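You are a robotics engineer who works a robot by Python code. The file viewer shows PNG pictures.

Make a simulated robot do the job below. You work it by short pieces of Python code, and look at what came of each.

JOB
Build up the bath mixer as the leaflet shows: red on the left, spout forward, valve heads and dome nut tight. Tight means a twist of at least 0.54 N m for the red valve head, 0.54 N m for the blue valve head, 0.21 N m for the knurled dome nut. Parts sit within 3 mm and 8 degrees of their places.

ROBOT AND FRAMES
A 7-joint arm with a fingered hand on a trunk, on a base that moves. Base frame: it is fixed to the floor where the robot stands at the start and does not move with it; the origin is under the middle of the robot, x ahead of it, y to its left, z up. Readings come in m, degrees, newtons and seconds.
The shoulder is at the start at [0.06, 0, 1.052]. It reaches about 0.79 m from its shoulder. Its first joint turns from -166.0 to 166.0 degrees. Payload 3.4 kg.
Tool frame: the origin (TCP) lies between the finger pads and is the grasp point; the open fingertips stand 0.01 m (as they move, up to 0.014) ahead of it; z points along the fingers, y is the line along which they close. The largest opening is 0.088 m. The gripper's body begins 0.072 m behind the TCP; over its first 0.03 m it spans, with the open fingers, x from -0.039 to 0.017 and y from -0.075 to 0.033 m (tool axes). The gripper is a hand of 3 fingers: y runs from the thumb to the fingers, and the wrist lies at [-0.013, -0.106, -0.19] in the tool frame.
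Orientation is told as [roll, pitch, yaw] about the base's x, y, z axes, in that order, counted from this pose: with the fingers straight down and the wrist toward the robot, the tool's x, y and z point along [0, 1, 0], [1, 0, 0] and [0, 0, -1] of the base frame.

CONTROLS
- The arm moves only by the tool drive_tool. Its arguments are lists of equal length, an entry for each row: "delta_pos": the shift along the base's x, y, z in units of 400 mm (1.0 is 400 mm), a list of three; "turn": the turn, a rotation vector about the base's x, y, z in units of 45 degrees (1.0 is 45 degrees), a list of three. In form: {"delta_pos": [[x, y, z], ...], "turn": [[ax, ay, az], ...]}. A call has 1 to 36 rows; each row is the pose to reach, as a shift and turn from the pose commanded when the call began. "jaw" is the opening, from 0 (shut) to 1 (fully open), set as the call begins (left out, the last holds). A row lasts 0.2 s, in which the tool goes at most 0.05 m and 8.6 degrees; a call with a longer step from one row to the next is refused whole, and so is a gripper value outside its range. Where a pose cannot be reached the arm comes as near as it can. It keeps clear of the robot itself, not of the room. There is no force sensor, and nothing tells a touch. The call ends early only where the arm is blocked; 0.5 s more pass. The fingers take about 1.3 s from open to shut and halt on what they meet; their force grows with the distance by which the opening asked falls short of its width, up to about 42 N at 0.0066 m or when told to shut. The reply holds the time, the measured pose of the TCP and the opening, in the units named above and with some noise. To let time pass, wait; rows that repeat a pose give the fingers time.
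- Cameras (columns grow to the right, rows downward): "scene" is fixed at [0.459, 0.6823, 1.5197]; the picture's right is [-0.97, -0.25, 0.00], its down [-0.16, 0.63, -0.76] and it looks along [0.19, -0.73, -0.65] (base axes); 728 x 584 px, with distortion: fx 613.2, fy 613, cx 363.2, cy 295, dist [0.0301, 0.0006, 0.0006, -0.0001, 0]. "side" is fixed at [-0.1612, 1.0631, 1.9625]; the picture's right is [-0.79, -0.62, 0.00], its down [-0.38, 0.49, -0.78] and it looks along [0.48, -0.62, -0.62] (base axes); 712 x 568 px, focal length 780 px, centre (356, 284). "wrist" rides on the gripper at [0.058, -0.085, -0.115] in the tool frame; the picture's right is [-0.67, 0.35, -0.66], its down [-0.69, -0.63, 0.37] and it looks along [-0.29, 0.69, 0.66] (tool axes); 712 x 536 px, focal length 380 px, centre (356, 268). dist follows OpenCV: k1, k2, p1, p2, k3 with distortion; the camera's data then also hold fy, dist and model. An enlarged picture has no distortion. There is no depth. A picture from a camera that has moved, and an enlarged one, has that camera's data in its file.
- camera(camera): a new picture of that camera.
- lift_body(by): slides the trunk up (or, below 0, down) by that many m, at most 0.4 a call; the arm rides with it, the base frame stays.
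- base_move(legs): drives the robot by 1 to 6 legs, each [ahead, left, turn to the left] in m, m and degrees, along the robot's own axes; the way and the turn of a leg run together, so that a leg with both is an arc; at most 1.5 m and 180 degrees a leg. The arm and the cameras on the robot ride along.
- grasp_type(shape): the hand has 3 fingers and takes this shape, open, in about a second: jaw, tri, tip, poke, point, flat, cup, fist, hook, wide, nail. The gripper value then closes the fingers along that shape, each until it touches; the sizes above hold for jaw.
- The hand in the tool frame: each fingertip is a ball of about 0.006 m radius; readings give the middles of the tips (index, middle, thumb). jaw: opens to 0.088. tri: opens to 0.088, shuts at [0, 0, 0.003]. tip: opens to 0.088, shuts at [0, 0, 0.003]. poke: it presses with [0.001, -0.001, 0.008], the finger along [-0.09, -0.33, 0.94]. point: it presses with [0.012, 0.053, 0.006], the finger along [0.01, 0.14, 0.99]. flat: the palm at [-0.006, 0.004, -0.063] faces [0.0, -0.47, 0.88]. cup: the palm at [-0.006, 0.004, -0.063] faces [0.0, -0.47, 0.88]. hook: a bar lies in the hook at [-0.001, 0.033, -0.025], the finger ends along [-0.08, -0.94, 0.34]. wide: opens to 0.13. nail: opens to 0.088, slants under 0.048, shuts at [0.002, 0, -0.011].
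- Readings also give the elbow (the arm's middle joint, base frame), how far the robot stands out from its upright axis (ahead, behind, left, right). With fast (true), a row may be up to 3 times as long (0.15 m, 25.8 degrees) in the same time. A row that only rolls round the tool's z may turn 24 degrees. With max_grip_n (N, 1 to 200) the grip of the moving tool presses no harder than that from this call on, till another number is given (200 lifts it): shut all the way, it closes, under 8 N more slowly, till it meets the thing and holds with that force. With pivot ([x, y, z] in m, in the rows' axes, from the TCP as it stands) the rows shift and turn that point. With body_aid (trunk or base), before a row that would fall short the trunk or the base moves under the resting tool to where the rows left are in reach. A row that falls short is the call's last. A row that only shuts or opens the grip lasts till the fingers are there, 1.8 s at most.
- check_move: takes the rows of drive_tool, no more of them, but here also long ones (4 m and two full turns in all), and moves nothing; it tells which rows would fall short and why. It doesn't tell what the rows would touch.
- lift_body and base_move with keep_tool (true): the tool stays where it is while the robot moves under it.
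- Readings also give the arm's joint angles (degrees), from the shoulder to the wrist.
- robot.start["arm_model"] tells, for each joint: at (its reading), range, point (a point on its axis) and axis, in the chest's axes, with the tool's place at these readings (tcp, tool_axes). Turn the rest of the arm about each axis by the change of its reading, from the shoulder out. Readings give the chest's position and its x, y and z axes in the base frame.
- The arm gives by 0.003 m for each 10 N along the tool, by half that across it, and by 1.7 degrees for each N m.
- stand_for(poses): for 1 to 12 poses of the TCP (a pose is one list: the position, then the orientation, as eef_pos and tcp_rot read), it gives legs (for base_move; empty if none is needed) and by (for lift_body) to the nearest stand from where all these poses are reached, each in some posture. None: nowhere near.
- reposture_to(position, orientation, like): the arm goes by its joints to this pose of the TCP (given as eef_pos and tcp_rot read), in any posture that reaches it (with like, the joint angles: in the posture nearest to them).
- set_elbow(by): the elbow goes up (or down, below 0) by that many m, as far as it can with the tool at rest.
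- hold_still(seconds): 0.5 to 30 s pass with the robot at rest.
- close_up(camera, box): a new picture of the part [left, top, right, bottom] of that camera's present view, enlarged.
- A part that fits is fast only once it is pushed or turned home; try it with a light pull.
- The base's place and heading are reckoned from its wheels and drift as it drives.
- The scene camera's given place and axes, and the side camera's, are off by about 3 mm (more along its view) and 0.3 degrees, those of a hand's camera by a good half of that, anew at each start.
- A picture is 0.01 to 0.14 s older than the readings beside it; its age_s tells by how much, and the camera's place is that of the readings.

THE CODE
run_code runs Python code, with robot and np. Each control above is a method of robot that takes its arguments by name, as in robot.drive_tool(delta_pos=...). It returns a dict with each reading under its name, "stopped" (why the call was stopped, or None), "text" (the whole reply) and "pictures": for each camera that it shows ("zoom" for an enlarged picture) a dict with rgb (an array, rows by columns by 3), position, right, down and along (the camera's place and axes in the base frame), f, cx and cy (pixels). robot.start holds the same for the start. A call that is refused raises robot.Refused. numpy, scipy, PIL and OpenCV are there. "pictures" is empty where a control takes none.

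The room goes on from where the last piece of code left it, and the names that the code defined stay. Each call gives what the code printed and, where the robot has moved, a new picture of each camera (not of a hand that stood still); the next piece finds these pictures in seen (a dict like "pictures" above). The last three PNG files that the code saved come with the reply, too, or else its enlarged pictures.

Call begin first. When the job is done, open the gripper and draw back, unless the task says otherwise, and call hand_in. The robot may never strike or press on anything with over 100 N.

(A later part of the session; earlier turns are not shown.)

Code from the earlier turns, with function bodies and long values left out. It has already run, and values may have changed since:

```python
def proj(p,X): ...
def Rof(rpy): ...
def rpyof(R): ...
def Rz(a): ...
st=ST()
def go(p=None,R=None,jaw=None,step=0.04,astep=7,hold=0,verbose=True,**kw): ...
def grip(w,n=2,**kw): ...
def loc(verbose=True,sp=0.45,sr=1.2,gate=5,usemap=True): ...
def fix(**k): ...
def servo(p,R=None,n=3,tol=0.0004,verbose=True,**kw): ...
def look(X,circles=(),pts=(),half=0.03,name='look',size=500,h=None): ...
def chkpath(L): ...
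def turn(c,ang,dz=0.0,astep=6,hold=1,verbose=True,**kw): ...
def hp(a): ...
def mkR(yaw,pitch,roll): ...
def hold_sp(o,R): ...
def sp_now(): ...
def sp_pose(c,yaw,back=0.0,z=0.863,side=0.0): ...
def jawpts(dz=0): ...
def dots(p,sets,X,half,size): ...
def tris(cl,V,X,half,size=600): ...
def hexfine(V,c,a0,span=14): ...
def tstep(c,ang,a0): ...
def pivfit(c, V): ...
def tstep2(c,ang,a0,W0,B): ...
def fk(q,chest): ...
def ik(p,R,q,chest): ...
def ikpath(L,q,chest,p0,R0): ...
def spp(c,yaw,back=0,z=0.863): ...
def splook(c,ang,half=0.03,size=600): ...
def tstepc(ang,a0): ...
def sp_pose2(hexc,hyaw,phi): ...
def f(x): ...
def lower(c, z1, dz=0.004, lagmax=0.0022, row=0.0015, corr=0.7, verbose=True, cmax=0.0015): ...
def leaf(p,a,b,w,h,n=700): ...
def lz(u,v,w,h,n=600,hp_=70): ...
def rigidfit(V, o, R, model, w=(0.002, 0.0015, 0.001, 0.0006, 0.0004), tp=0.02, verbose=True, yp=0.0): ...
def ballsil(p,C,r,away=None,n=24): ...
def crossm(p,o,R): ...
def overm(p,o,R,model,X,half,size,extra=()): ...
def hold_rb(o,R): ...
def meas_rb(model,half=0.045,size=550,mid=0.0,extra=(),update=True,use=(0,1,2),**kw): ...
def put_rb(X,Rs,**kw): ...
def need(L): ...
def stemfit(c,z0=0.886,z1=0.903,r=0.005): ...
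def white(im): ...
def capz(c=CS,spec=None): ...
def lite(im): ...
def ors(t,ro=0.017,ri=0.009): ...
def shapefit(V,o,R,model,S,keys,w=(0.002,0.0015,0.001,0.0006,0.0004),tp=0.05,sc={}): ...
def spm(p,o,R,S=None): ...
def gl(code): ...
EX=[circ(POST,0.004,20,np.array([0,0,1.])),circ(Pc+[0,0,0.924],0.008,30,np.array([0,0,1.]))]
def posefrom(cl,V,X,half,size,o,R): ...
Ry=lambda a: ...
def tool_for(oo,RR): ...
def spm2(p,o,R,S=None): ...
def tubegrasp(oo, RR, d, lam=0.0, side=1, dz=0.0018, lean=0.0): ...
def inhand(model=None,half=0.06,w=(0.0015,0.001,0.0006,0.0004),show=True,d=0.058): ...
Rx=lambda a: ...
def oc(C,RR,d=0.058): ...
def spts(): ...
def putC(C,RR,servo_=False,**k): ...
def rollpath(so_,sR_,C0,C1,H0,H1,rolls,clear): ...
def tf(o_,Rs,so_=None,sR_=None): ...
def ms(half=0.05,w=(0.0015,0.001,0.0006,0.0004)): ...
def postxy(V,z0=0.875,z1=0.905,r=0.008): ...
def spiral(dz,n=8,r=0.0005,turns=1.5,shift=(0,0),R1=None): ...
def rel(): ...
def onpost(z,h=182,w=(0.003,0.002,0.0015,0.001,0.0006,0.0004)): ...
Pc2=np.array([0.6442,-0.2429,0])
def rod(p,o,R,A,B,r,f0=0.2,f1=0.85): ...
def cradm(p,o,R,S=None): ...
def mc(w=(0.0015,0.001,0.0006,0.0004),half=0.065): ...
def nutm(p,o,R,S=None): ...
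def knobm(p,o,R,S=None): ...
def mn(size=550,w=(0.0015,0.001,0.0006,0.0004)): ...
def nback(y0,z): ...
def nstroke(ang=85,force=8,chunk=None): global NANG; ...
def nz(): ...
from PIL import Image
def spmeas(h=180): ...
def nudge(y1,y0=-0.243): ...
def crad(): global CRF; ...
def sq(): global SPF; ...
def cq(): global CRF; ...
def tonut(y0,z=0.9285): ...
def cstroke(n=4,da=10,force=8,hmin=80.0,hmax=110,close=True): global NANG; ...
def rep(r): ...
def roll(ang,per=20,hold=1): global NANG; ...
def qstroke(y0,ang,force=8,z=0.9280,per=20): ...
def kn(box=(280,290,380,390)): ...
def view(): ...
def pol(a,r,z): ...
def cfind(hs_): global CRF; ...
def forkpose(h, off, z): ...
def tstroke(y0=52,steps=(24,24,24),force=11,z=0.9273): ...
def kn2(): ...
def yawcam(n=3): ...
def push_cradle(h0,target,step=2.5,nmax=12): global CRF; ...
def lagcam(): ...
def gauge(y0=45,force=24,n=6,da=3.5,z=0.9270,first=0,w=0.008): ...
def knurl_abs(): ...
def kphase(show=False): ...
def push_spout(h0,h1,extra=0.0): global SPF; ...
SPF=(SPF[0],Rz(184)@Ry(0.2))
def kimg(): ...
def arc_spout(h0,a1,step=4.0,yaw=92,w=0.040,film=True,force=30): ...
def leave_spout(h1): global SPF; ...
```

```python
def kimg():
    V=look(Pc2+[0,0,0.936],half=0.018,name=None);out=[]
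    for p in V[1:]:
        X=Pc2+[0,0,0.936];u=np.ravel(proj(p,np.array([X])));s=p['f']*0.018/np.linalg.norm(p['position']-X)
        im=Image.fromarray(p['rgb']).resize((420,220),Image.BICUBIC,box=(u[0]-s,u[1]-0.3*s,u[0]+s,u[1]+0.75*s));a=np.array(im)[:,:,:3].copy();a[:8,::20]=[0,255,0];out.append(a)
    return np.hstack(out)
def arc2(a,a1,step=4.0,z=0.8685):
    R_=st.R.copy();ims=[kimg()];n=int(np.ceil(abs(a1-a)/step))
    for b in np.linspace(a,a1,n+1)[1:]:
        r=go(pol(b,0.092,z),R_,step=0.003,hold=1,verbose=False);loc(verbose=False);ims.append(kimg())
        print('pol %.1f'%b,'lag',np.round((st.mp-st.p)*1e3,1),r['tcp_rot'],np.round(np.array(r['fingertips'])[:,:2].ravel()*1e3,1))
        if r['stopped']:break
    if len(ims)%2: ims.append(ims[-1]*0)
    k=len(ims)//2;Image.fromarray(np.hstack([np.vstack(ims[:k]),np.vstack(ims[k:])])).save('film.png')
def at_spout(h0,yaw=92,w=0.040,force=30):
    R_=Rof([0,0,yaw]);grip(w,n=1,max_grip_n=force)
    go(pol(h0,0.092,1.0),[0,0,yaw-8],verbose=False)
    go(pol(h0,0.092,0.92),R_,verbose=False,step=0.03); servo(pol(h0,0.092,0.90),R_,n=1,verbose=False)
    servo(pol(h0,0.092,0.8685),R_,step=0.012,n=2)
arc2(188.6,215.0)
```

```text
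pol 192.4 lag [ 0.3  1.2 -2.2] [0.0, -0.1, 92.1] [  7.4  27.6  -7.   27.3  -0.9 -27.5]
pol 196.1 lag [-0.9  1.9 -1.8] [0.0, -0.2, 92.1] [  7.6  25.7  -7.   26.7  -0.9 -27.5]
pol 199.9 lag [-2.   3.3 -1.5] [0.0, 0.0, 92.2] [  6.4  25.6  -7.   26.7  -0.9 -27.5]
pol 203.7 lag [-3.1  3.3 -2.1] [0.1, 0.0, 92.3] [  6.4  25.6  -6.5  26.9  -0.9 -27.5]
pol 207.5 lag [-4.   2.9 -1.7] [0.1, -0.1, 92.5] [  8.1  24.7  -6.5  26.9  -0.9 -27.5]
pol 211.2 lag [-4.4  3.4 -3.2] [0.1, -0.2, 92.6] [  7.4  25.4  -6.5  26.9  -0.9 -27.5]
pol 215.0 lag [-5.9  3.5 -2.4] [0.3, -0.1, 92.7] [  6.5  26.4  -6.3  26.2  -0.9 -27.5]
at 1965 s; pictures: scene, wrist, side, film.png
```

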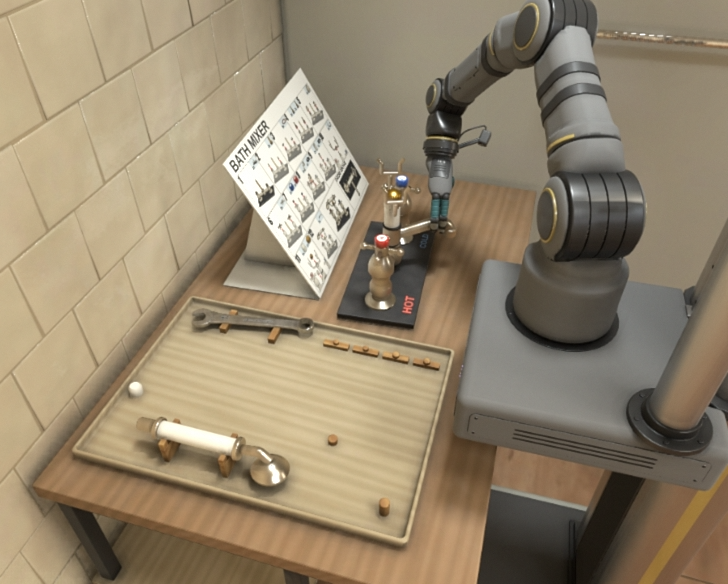

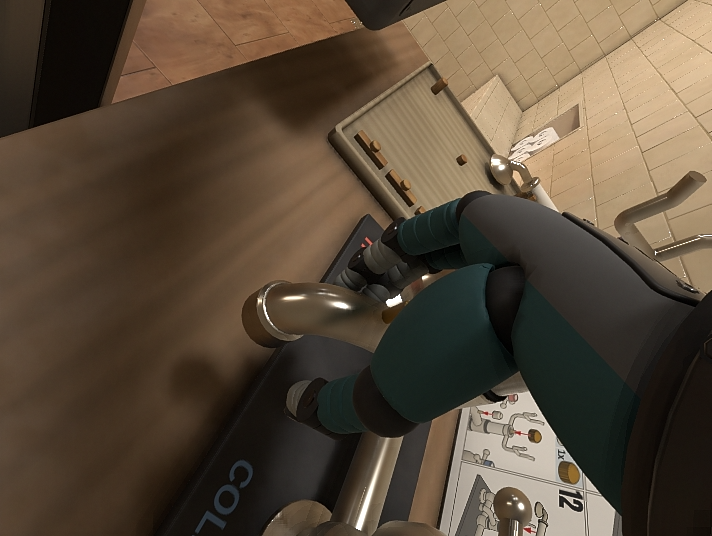

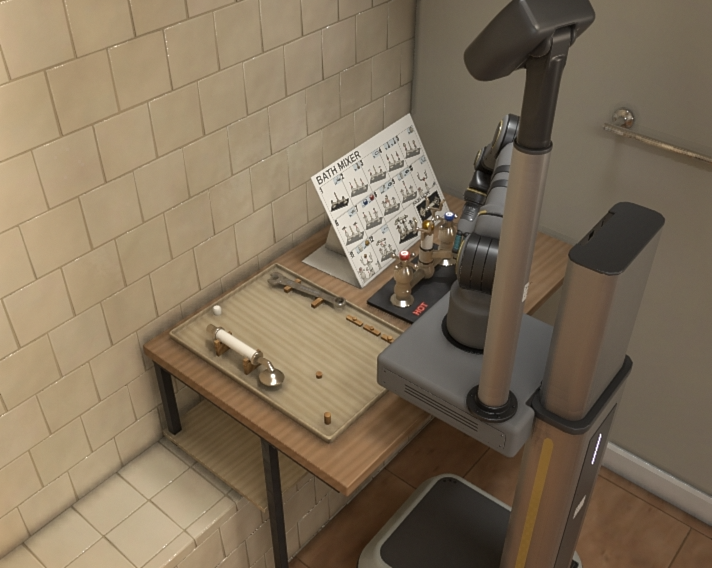

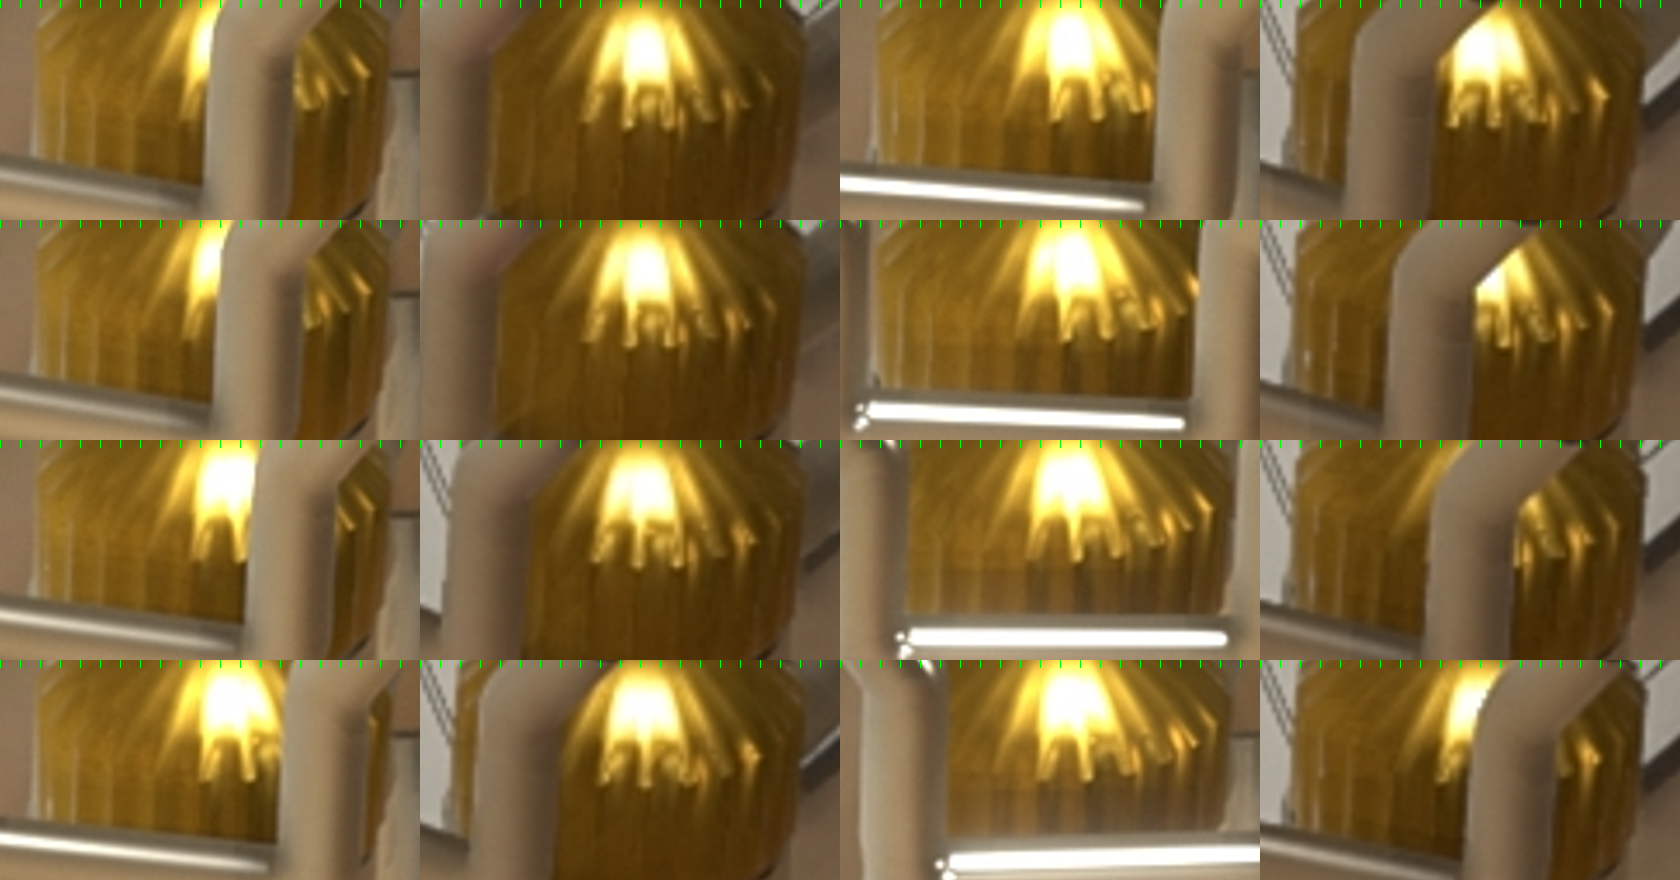

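```python
go(pol(209,0.092,0.8685),step=0.004,hold=1,verbose=False);fix(verbose=False);print(np.round(st.p*1e3,1))
leave_spout(204.5)
grip(0.036,n=1);servo([0.58,-0.243,1.02],[0,0,5],n=2,verbose=False);cfind([100,104,108,112])
```

```text
[ 561.1 -286.7  865.2]
free [ 1.4 -1.2  1.6] [0.3, 0.1, 91.7]
100 rigid [ 644.8  -242.47  926.73] ypr [100.56  -0.35   1.19] n 490 med 0.162
104 rigid [ 644.48 -242.92  926.35] ypr [103.52  -0.69  -1.81] n 486 med 0.158
108 rigid [ 644.86 -242.7   926.82] ypr [109.88  -0.45   0.11] n 556 med 0.14
112 rigid [ 644.86 -242.72  926.83] ypr [109.86  -0.44   0.1 ] n 555 med 0.139
at 1974 s; pictures: scene, wrist, side, 5116_zoom.png, 5117_zoom.png, 5118_zoom.png
```

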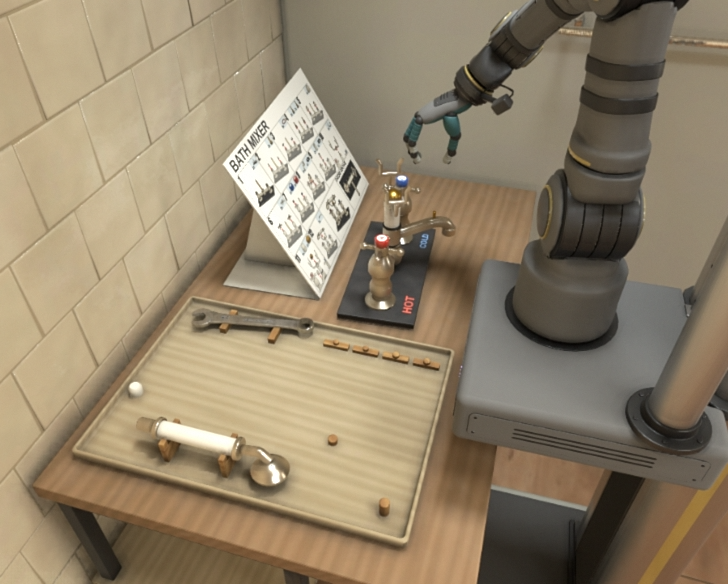

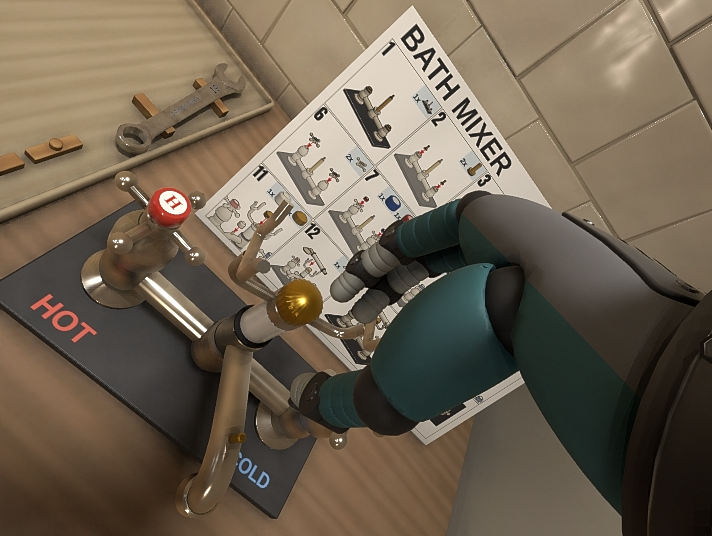

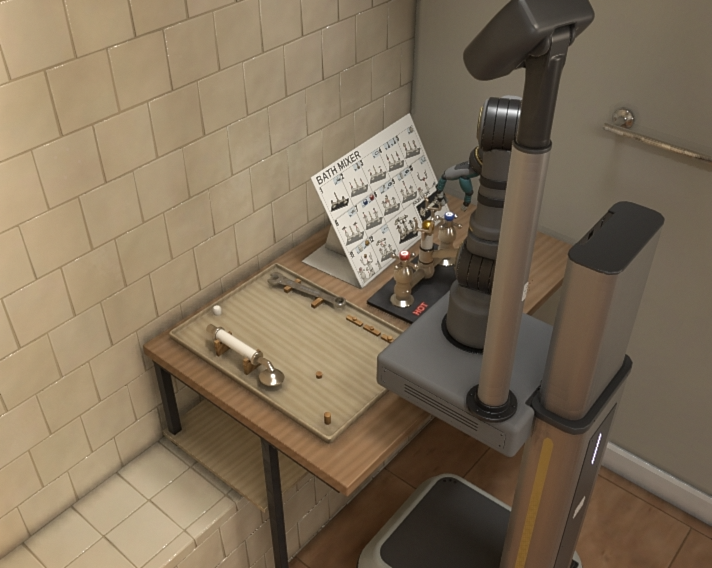

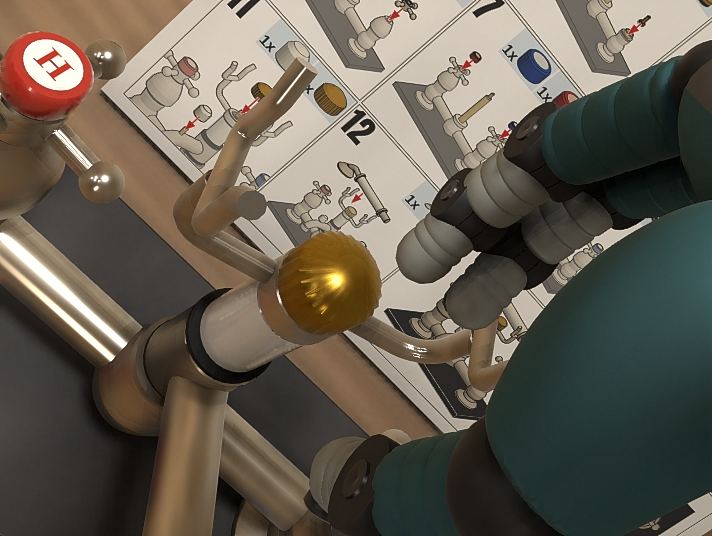

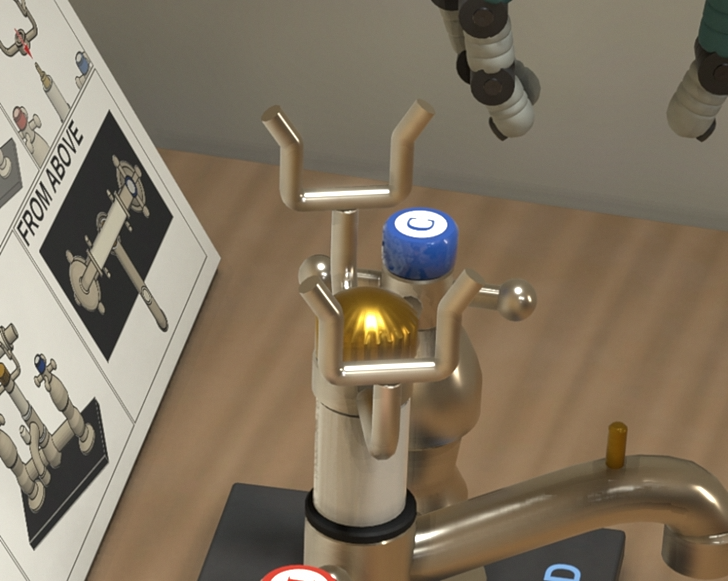

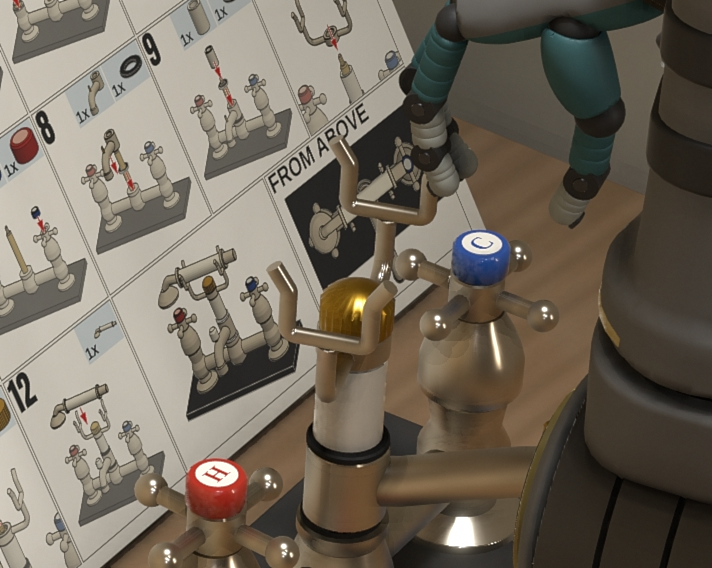

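```python
CRF=(np.array([0.6448,-0.2427,0.9269]),Rz(109.9));SPF=(SPF[0],Rz(207)@Ry(0.2));hc,hs=view()
push_cradle(hc,126.0)
hc,hs=view()
```

```text
VIEW cradle [109.9   -0.6    0.26] 926.7 spout [207.26   0.18  -0.28] 872.2
121.4 [110.6  -0.2   0.2] [207.4   0.    0.2] [-0.2 -0.8  0.3] [ 7.3 41.9 -7.  41.8]
123.9 [112.1  -0.2   0.3] [207.7   0.1   0.5] [ 0.4 -0.7  0.1] [ 7.3 41.9 -6.9 43.5]
126.4 [114.8  -0.3  -0.1] [208.4   0.1   0.1] [-0.3 -0.6 -0.2] [ 7.3 41.9 -6.9 43.5]
128.9 [118.2  -0.9   0.3] [209.3  -0.    0.6] [-0.7 -0.1 -0.7] [ 7.3 41.9 -6.9 43.5]
131.4 [120.5  -0.4   0.2] [209.6   0.2   0.4] [-0.6 -0.6 -0.6] [ 7.3 41.9 -6.9 43.5]
133.9 [122.2  -0.5   0.1] [209.9   0.2   0.2] [-0.2 -1.3  0.2] [ 7.3 41.9 -6.9 43.5]
136.4 [125.4  -0.5  -0. ] [210.6   0.2   0. ] [-0.2 -1.6  0.2] [ 7.3 41.9 -6.9 43.5]
137.1 [126.2  -0.3   0.2] [210.6   0.3   0.1] [-0.5 -1.4 -0.1] [ 7.3 41.9 -6.9 43.5]
VIEW cradle [126.38  -0.28  -0.09] 927.0 spout [210.66   0.18   0.32] 872.0
at 1993 s; pictures: scene, wrist, side, look.png
```

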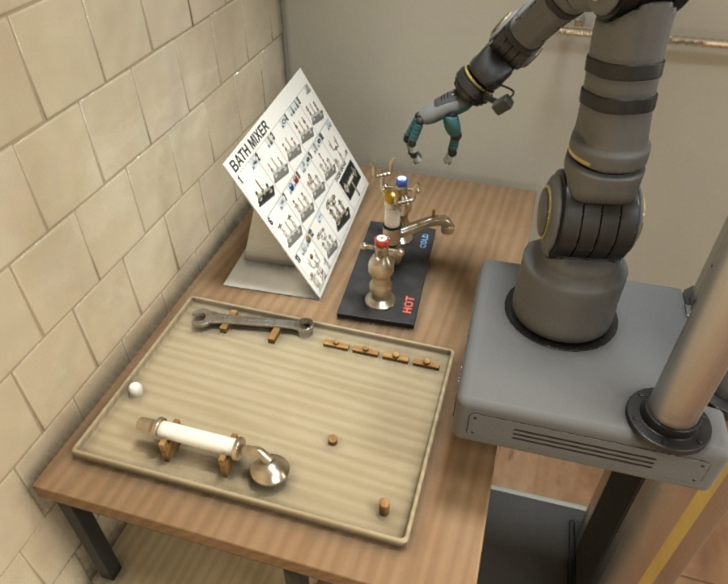

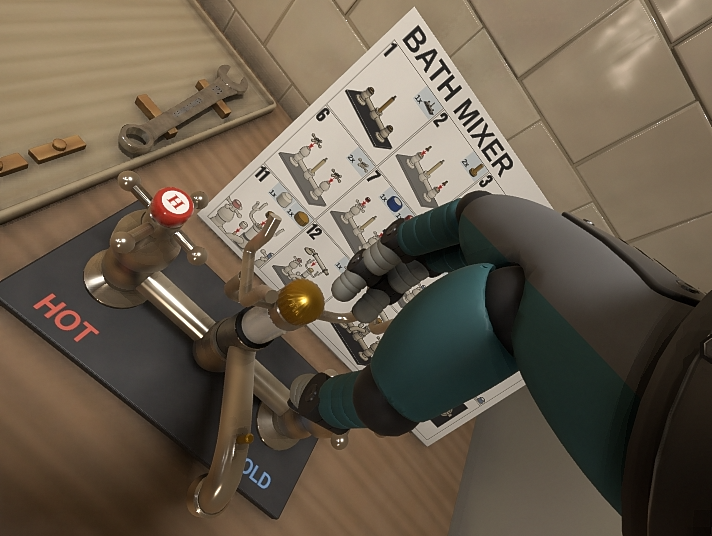

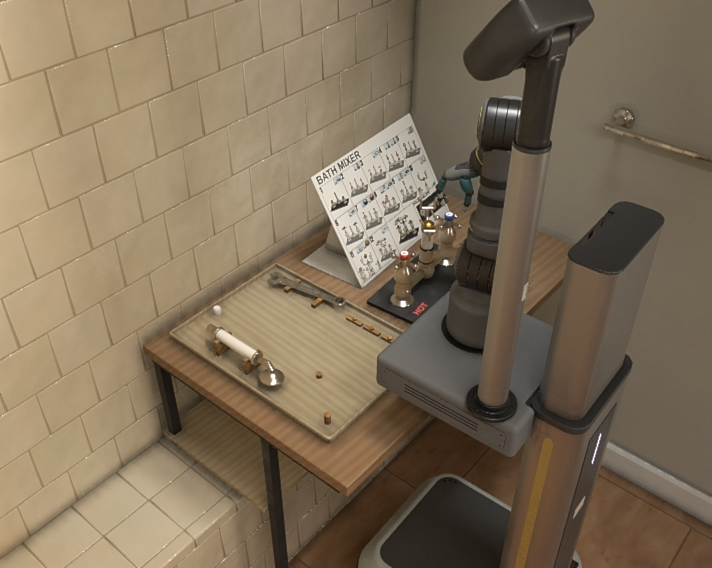

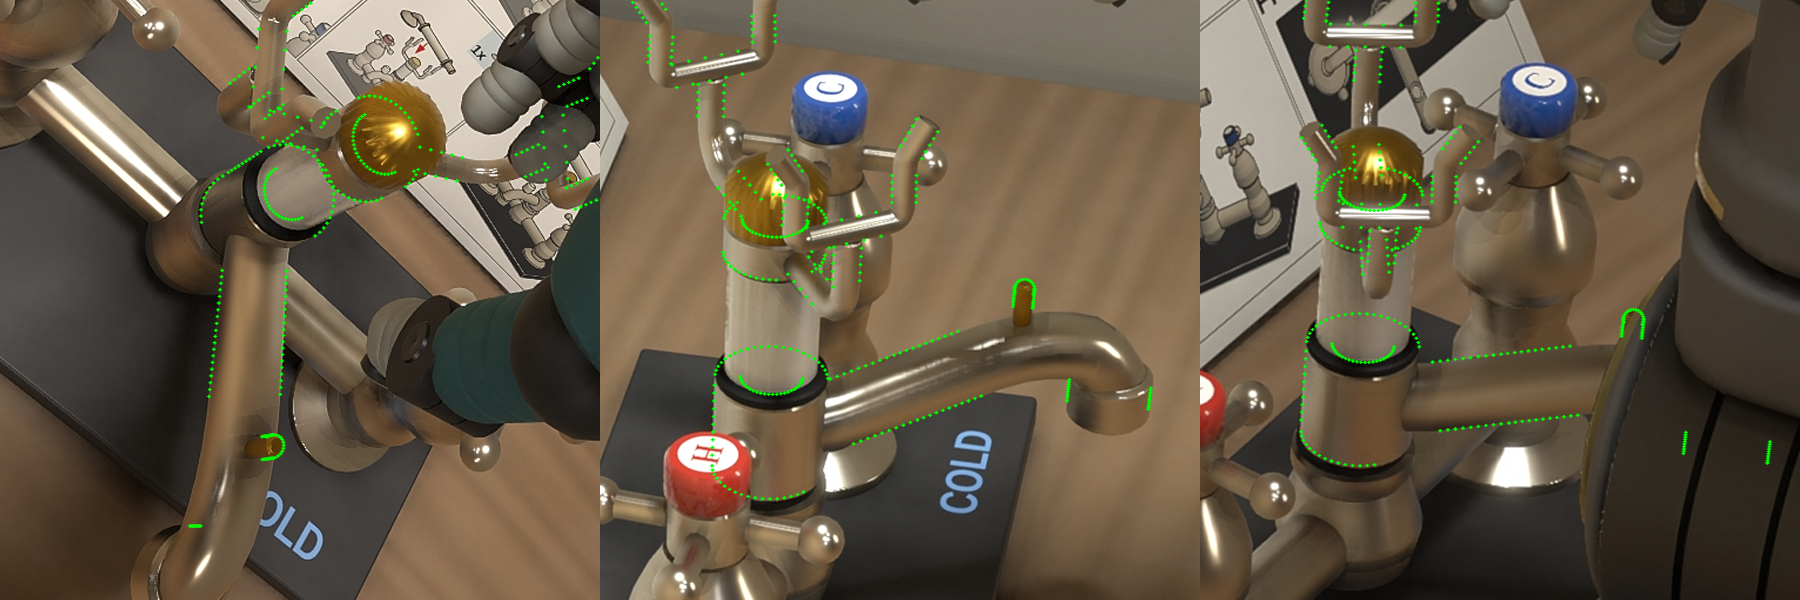

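```python
def fstroke(y0,steps,force=17,z=0.9270,w=0.019):
    if st.p[2]<0.99:
        fix(verbose=False);cur=rpyof(st.R)[2];turn(Pc2,(y0-cur)*0.5,astep=8,verbose=False,hold=0)
    tonut(y0,z);rep(st.last);l0=lagcam()
    r=grip(w,n=2,max_grip_n=force);ims=[kn2()]
    for a in steps:
        r=roll(a,6.1);ims.append(kn2());print('lagcam %.2f'%(lagcam()-l0),end=' ');rep(r)
        if abs(np.array(r['fingertips'])[2,0])>0.004: print('thumb rolls');break
    a=yawcam();y1=st.last['tcp_rot'][2];r=grip(0.036,n=3);b=yawcam();print('springback cam %.2f'%(a.mean()-b.mean()),'reading %.2f'%(y1-r['tcp_rot'][2]))
    while len(ims)<12: ims.append(ims[-1]*0)
    I=[np.array(Image.fromarray(i).resize((450,450))) for i in ims[:12]]
    for im in I:
        for y in range(0,450,30): im[y,:12]=[0,255,0]
    Image.fromarray(np.vstack([np.hstack(I[:4]),np.hstack(I[4:8]),np.hstack(I[8:])])).save('knurl.png')
fstroke(72,[6]*10)
```

```text
1579.5 t 1998.9 cr [126.3  -0.2  -0.2] 927.0 sp [210.6   0.    0.5] 871.8 yaw 71.9 lag -0.01 tipx [ 5.9 -6.8  0.1] open 0.0365
lagcam 0.34 1585.5 t 2001.5 cr [126.4  -0.    0.2] 927.0 sp [210.4  -0.1  -0.1] 871.7 yaw 66.1 lag 0.19 tipx [ 8.1 -6.9 -1. ] open 0.0223
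lagcam 0.40 1591.5 t 2002.2 cr [126.2  -0.8   0.1] 926.5 sp [210.5   0.1  -0.1] 872.2 yaw 60.2 lag 0.29 tipx [ 8.1 -6.9 -3. ] open 0.0214
lagcam 0.90 1597.5 t 2002.8 cr [124.6  -0.5   0.8] 926.6 sp [210.2   0.1   0.5] 872.5 yaw 54.4 lag 0.49 tipx [ 8.1 -6.9 -3. ] open 0.0215
lagcam 0.31 1603.5 t 2003.5 cr [123.6  -1.2   0. ] 926.5 sp [209.9   0.    0.3] 872.2 yaw 48.2 lag 0.29 tipx [ 6.5 -6.9 -2.2] open 0.022
lagcam 0.72 1609.5 t 2004.3 cr [122.6  -0.4   0.1] 927.3 sp [209.9  -0.    0.6] 872.2 yaw 42.5 lag 0.59 tipx [ 6.7 -6.9 -1.4] open 0.022
lagcam 0.10 1615.5 t 2005.2 cr [122.5  -1.1  -0.2] 926.4 sp [210.    0.2   0.1] 872.2 yaw 36.0 lag 0.09 tipx [ 7.  -7.7  9.4] open 0.022
thumb rolls
springback cam 0.23 reading 0.20
at 2007 s; pictures: scene, wrist, side, look.png, knurl.png
```

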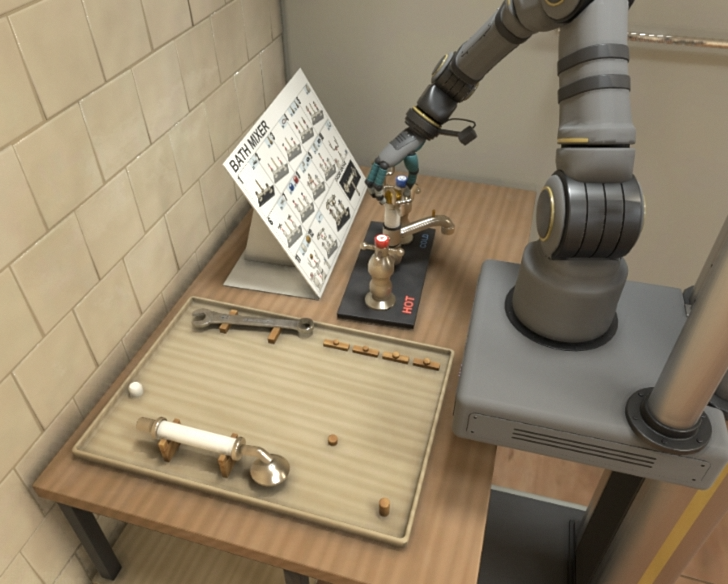

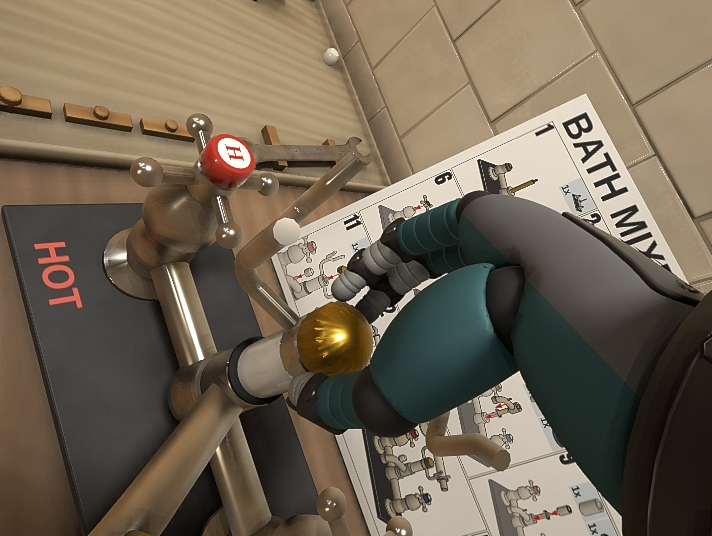

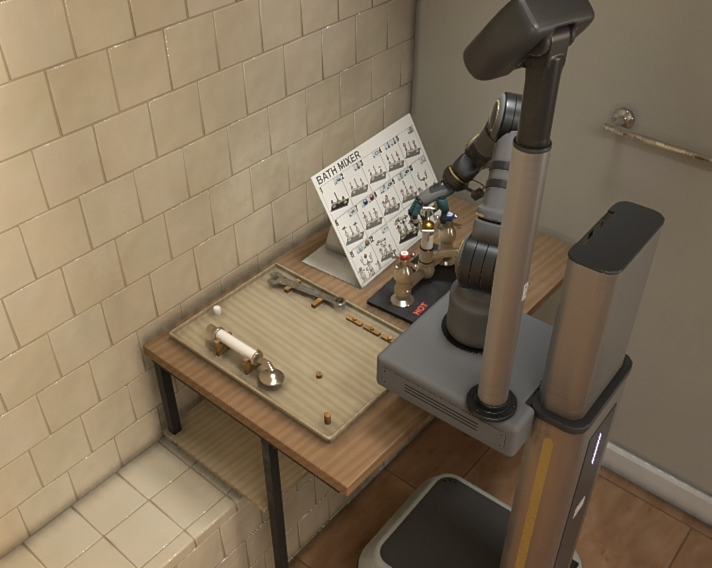

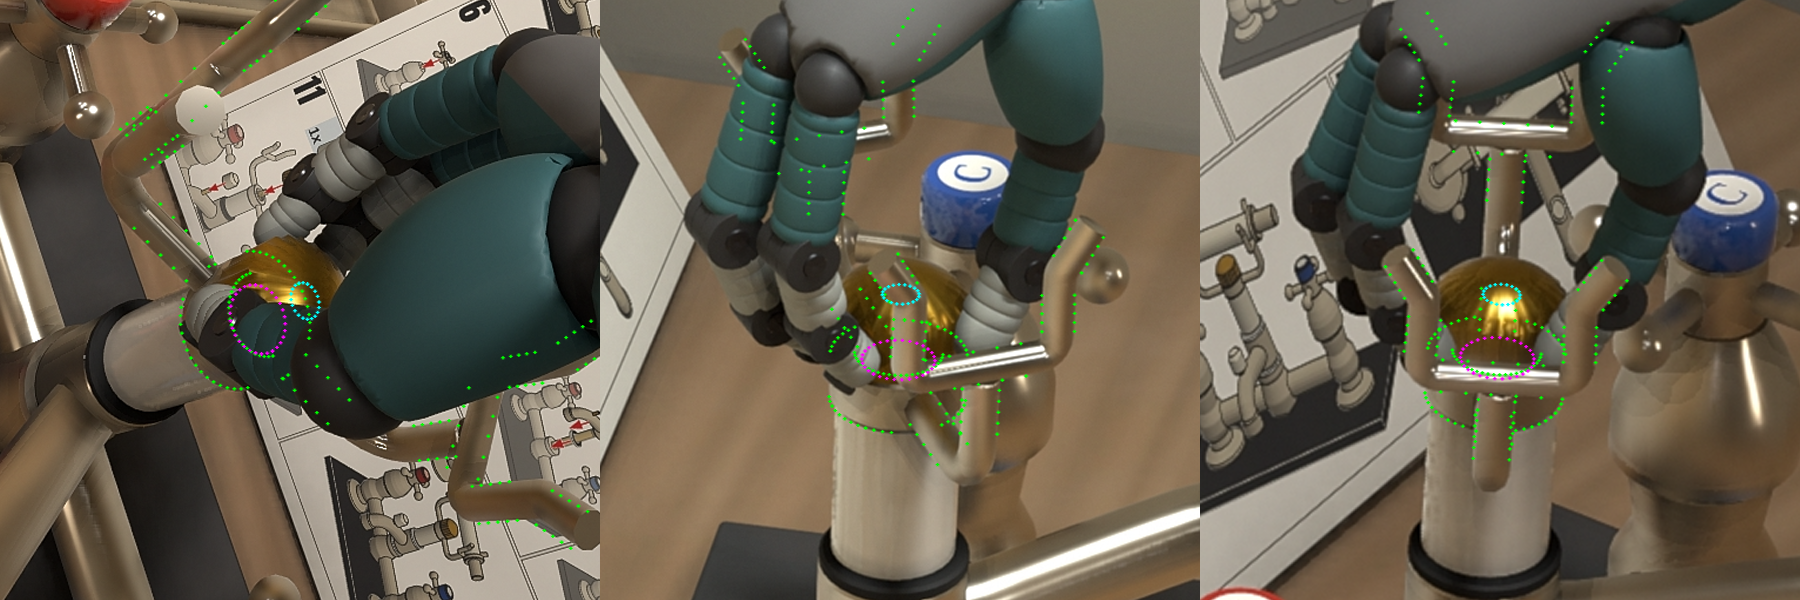

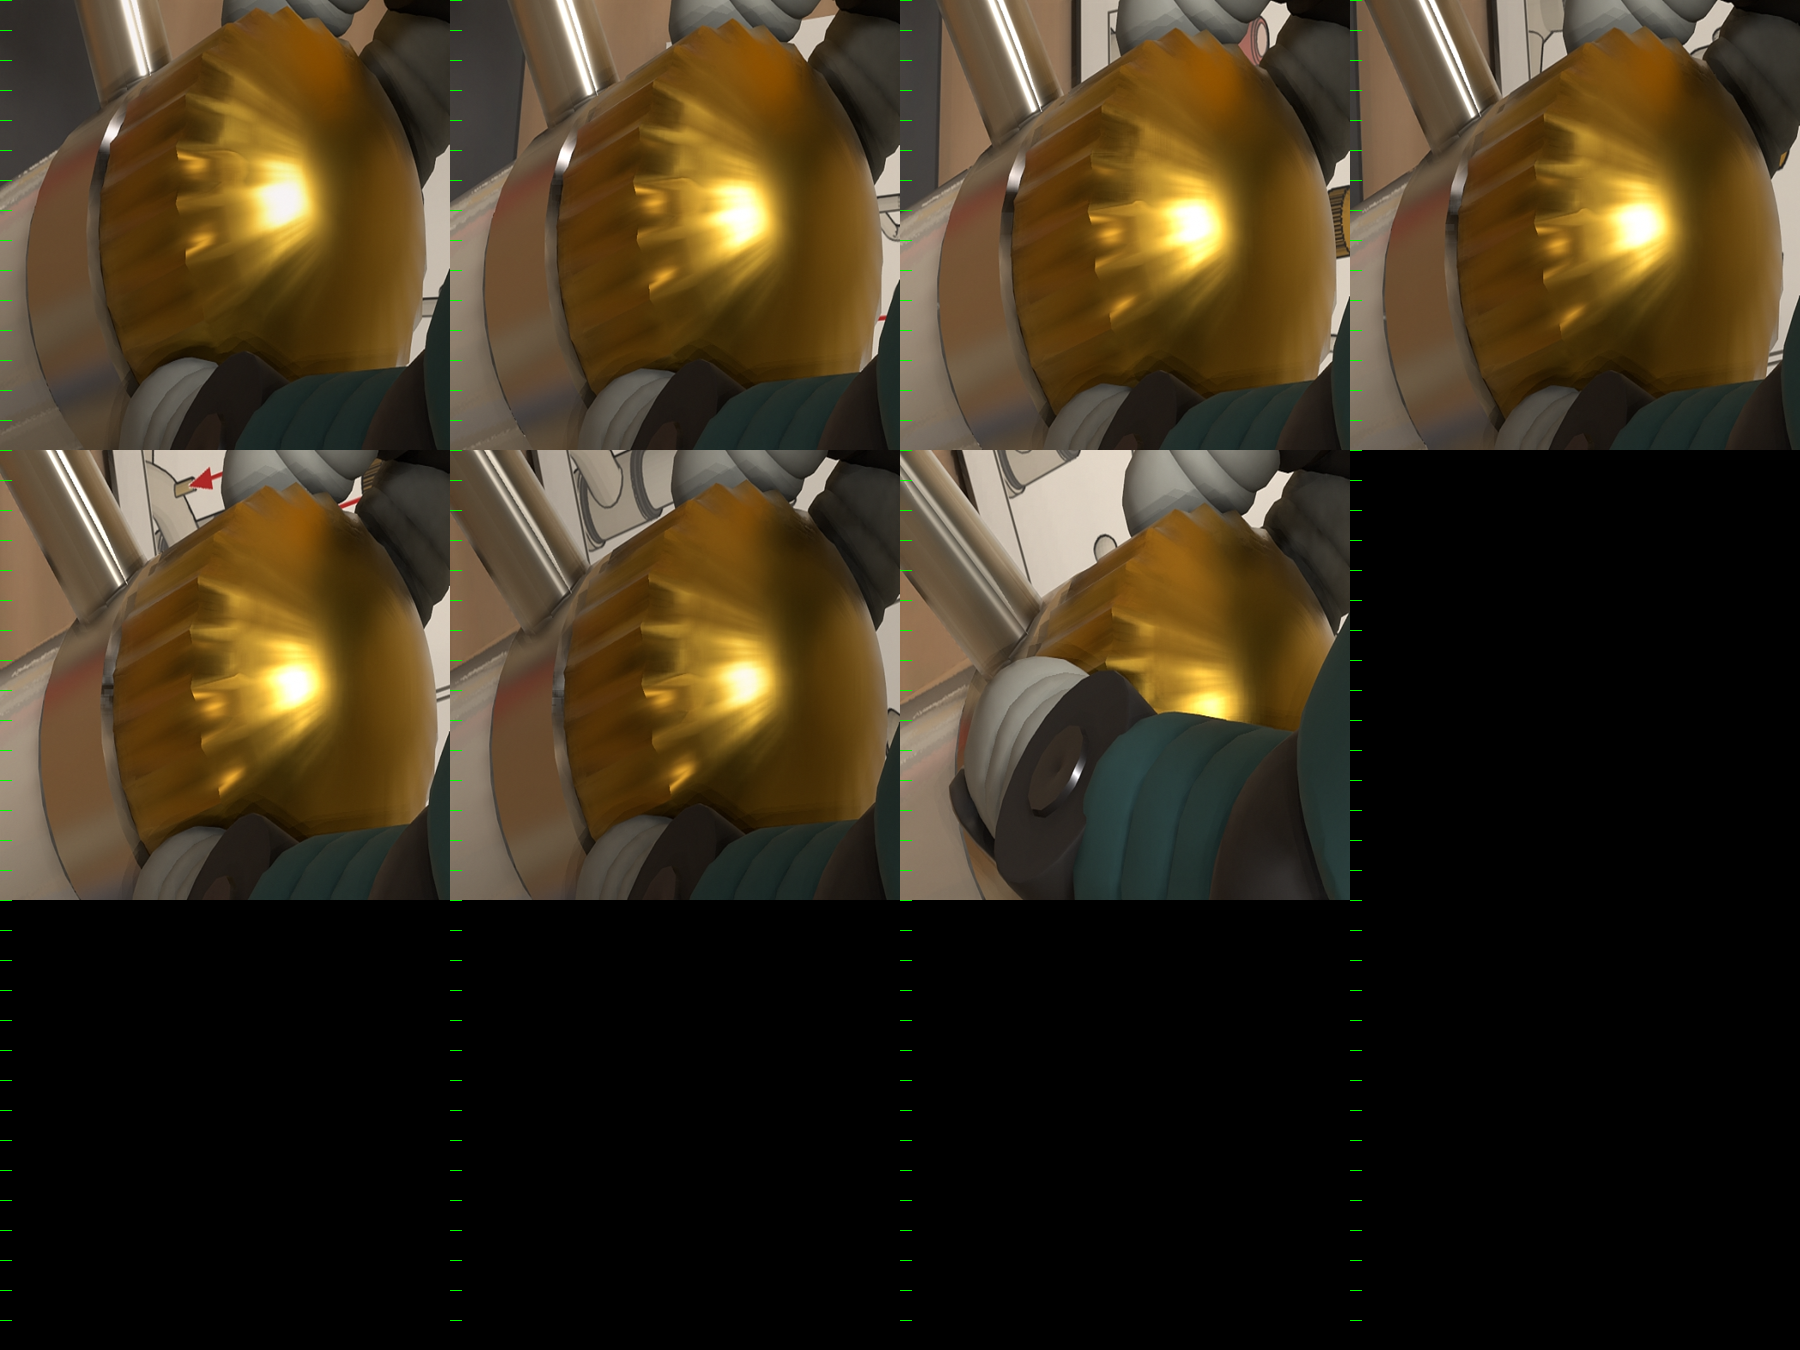

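```python
fstroke(62,[6]*4,force=15);a=Image.open('knurl.png').crop((0,0,1800,900)).copy()
fstroke(62,[6]*4,force=15);b=Image.open('knurl.png').crop((0,0,1800,900)).copy()
def row5(im):
    im=np.array(im);return np.array(Image.fromarray(np.hstack([im[:450],im[450:,:450]])).resize((1800,360)))
Image.fromarray(np.vstack([row5(a),row5(b)])).save('knurl.png')
```

```text
1615.5 t 2009.7 cr [122.9  -0.3   0.7] 926.0 sp [210.1   0.2  -0. ] 872.0 yaw 62.1 lag -0.11 tipx [ 6.5 -7.  -0.7] open 0.0368
lagcam -0.06 1621.5 t 2011.8 cr [122.3  -1.1   0. ] 926.5 sp [210.1   0.1   0.1] 872.2 yaw 55.8 lag -0.41 tipx [ 6.6 -6.9 -1.7] open 0.0232
lagcam 0.36 1627.5 t 2012.4 cr [122.3  -0.6   0.5] 926.7 sp [210.1   0.2   0.3] 872.7 yaw 50.1 lag -0.11 tipx [ 7.2 -6.9 -1.7] open 0.0226
lagcam 0.12 1633.5 t 2013.1 cr [121.9  -1.2  -0. ] 926.6 sp [210.    0.1   0.2] 872.3 yaw 44.2 lag -0.01 tipx [ 7.2 -7.  -1.7] open 0.0218
lagcam 0.74 1639.5 t 2013.6 cr [121.5  -1.3  -0.2] 926.9 sp [210.    0.1   0.6] 872.6 yaw 38.5 lag 0.29 tipx [ 7.2 -7.  -3.4] open 0.0214
springback cam 0.74 reading 0.40
1639.5 t 2018.1 cr [122.3  -0.2   0.6] 926.2 sp [210.   0.   0.] 871.8 yaw 61.8 lag -0.13 tipx [ 8.5 -8.1 -0.4] open 0.0363
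lagcam -0.02 1645.5 t 2020.6 cr [122.3  -0.3   0.6] 926.3 sp [210.1   0.    0.1] 872.0 yaw 55.8 lag -0.13 tipx [ 7.7 -6.8 -1.9] open 0.0229
lagcam 0.31 1651.5 t 2021.3 cr [122.    0.    0.8] 926.2 sp [210.    0.2   0.1] 872.4 yaw 50.1 lag 0.17 tipx [ 7.7 -7.8 -3.6] open 0.0224
lagcam 0.35 1657.5 t 2022.1 cr [121.5  -1.1  -0. ] 926.6 sp [209.9   0.1   0.3] 872.2 yaw 44.1 lag 0.17 tipx [ 7.7 -7.5 -3.6] open 0.0221
lagcam 0.43 1663.5 t 2022.9 cr [121.2  -1.1  -0.3] 926.5 sp [209.8   0.1  -0. ] 872.1 yaw 38.3 lag 0.37 tipx [ 7.7 -7.5 -2.3] open 0.022
springback cam 0.36 reading 0.40
at 2025 s; pictures: scene, wrist, side, look.png, knurl.png
```

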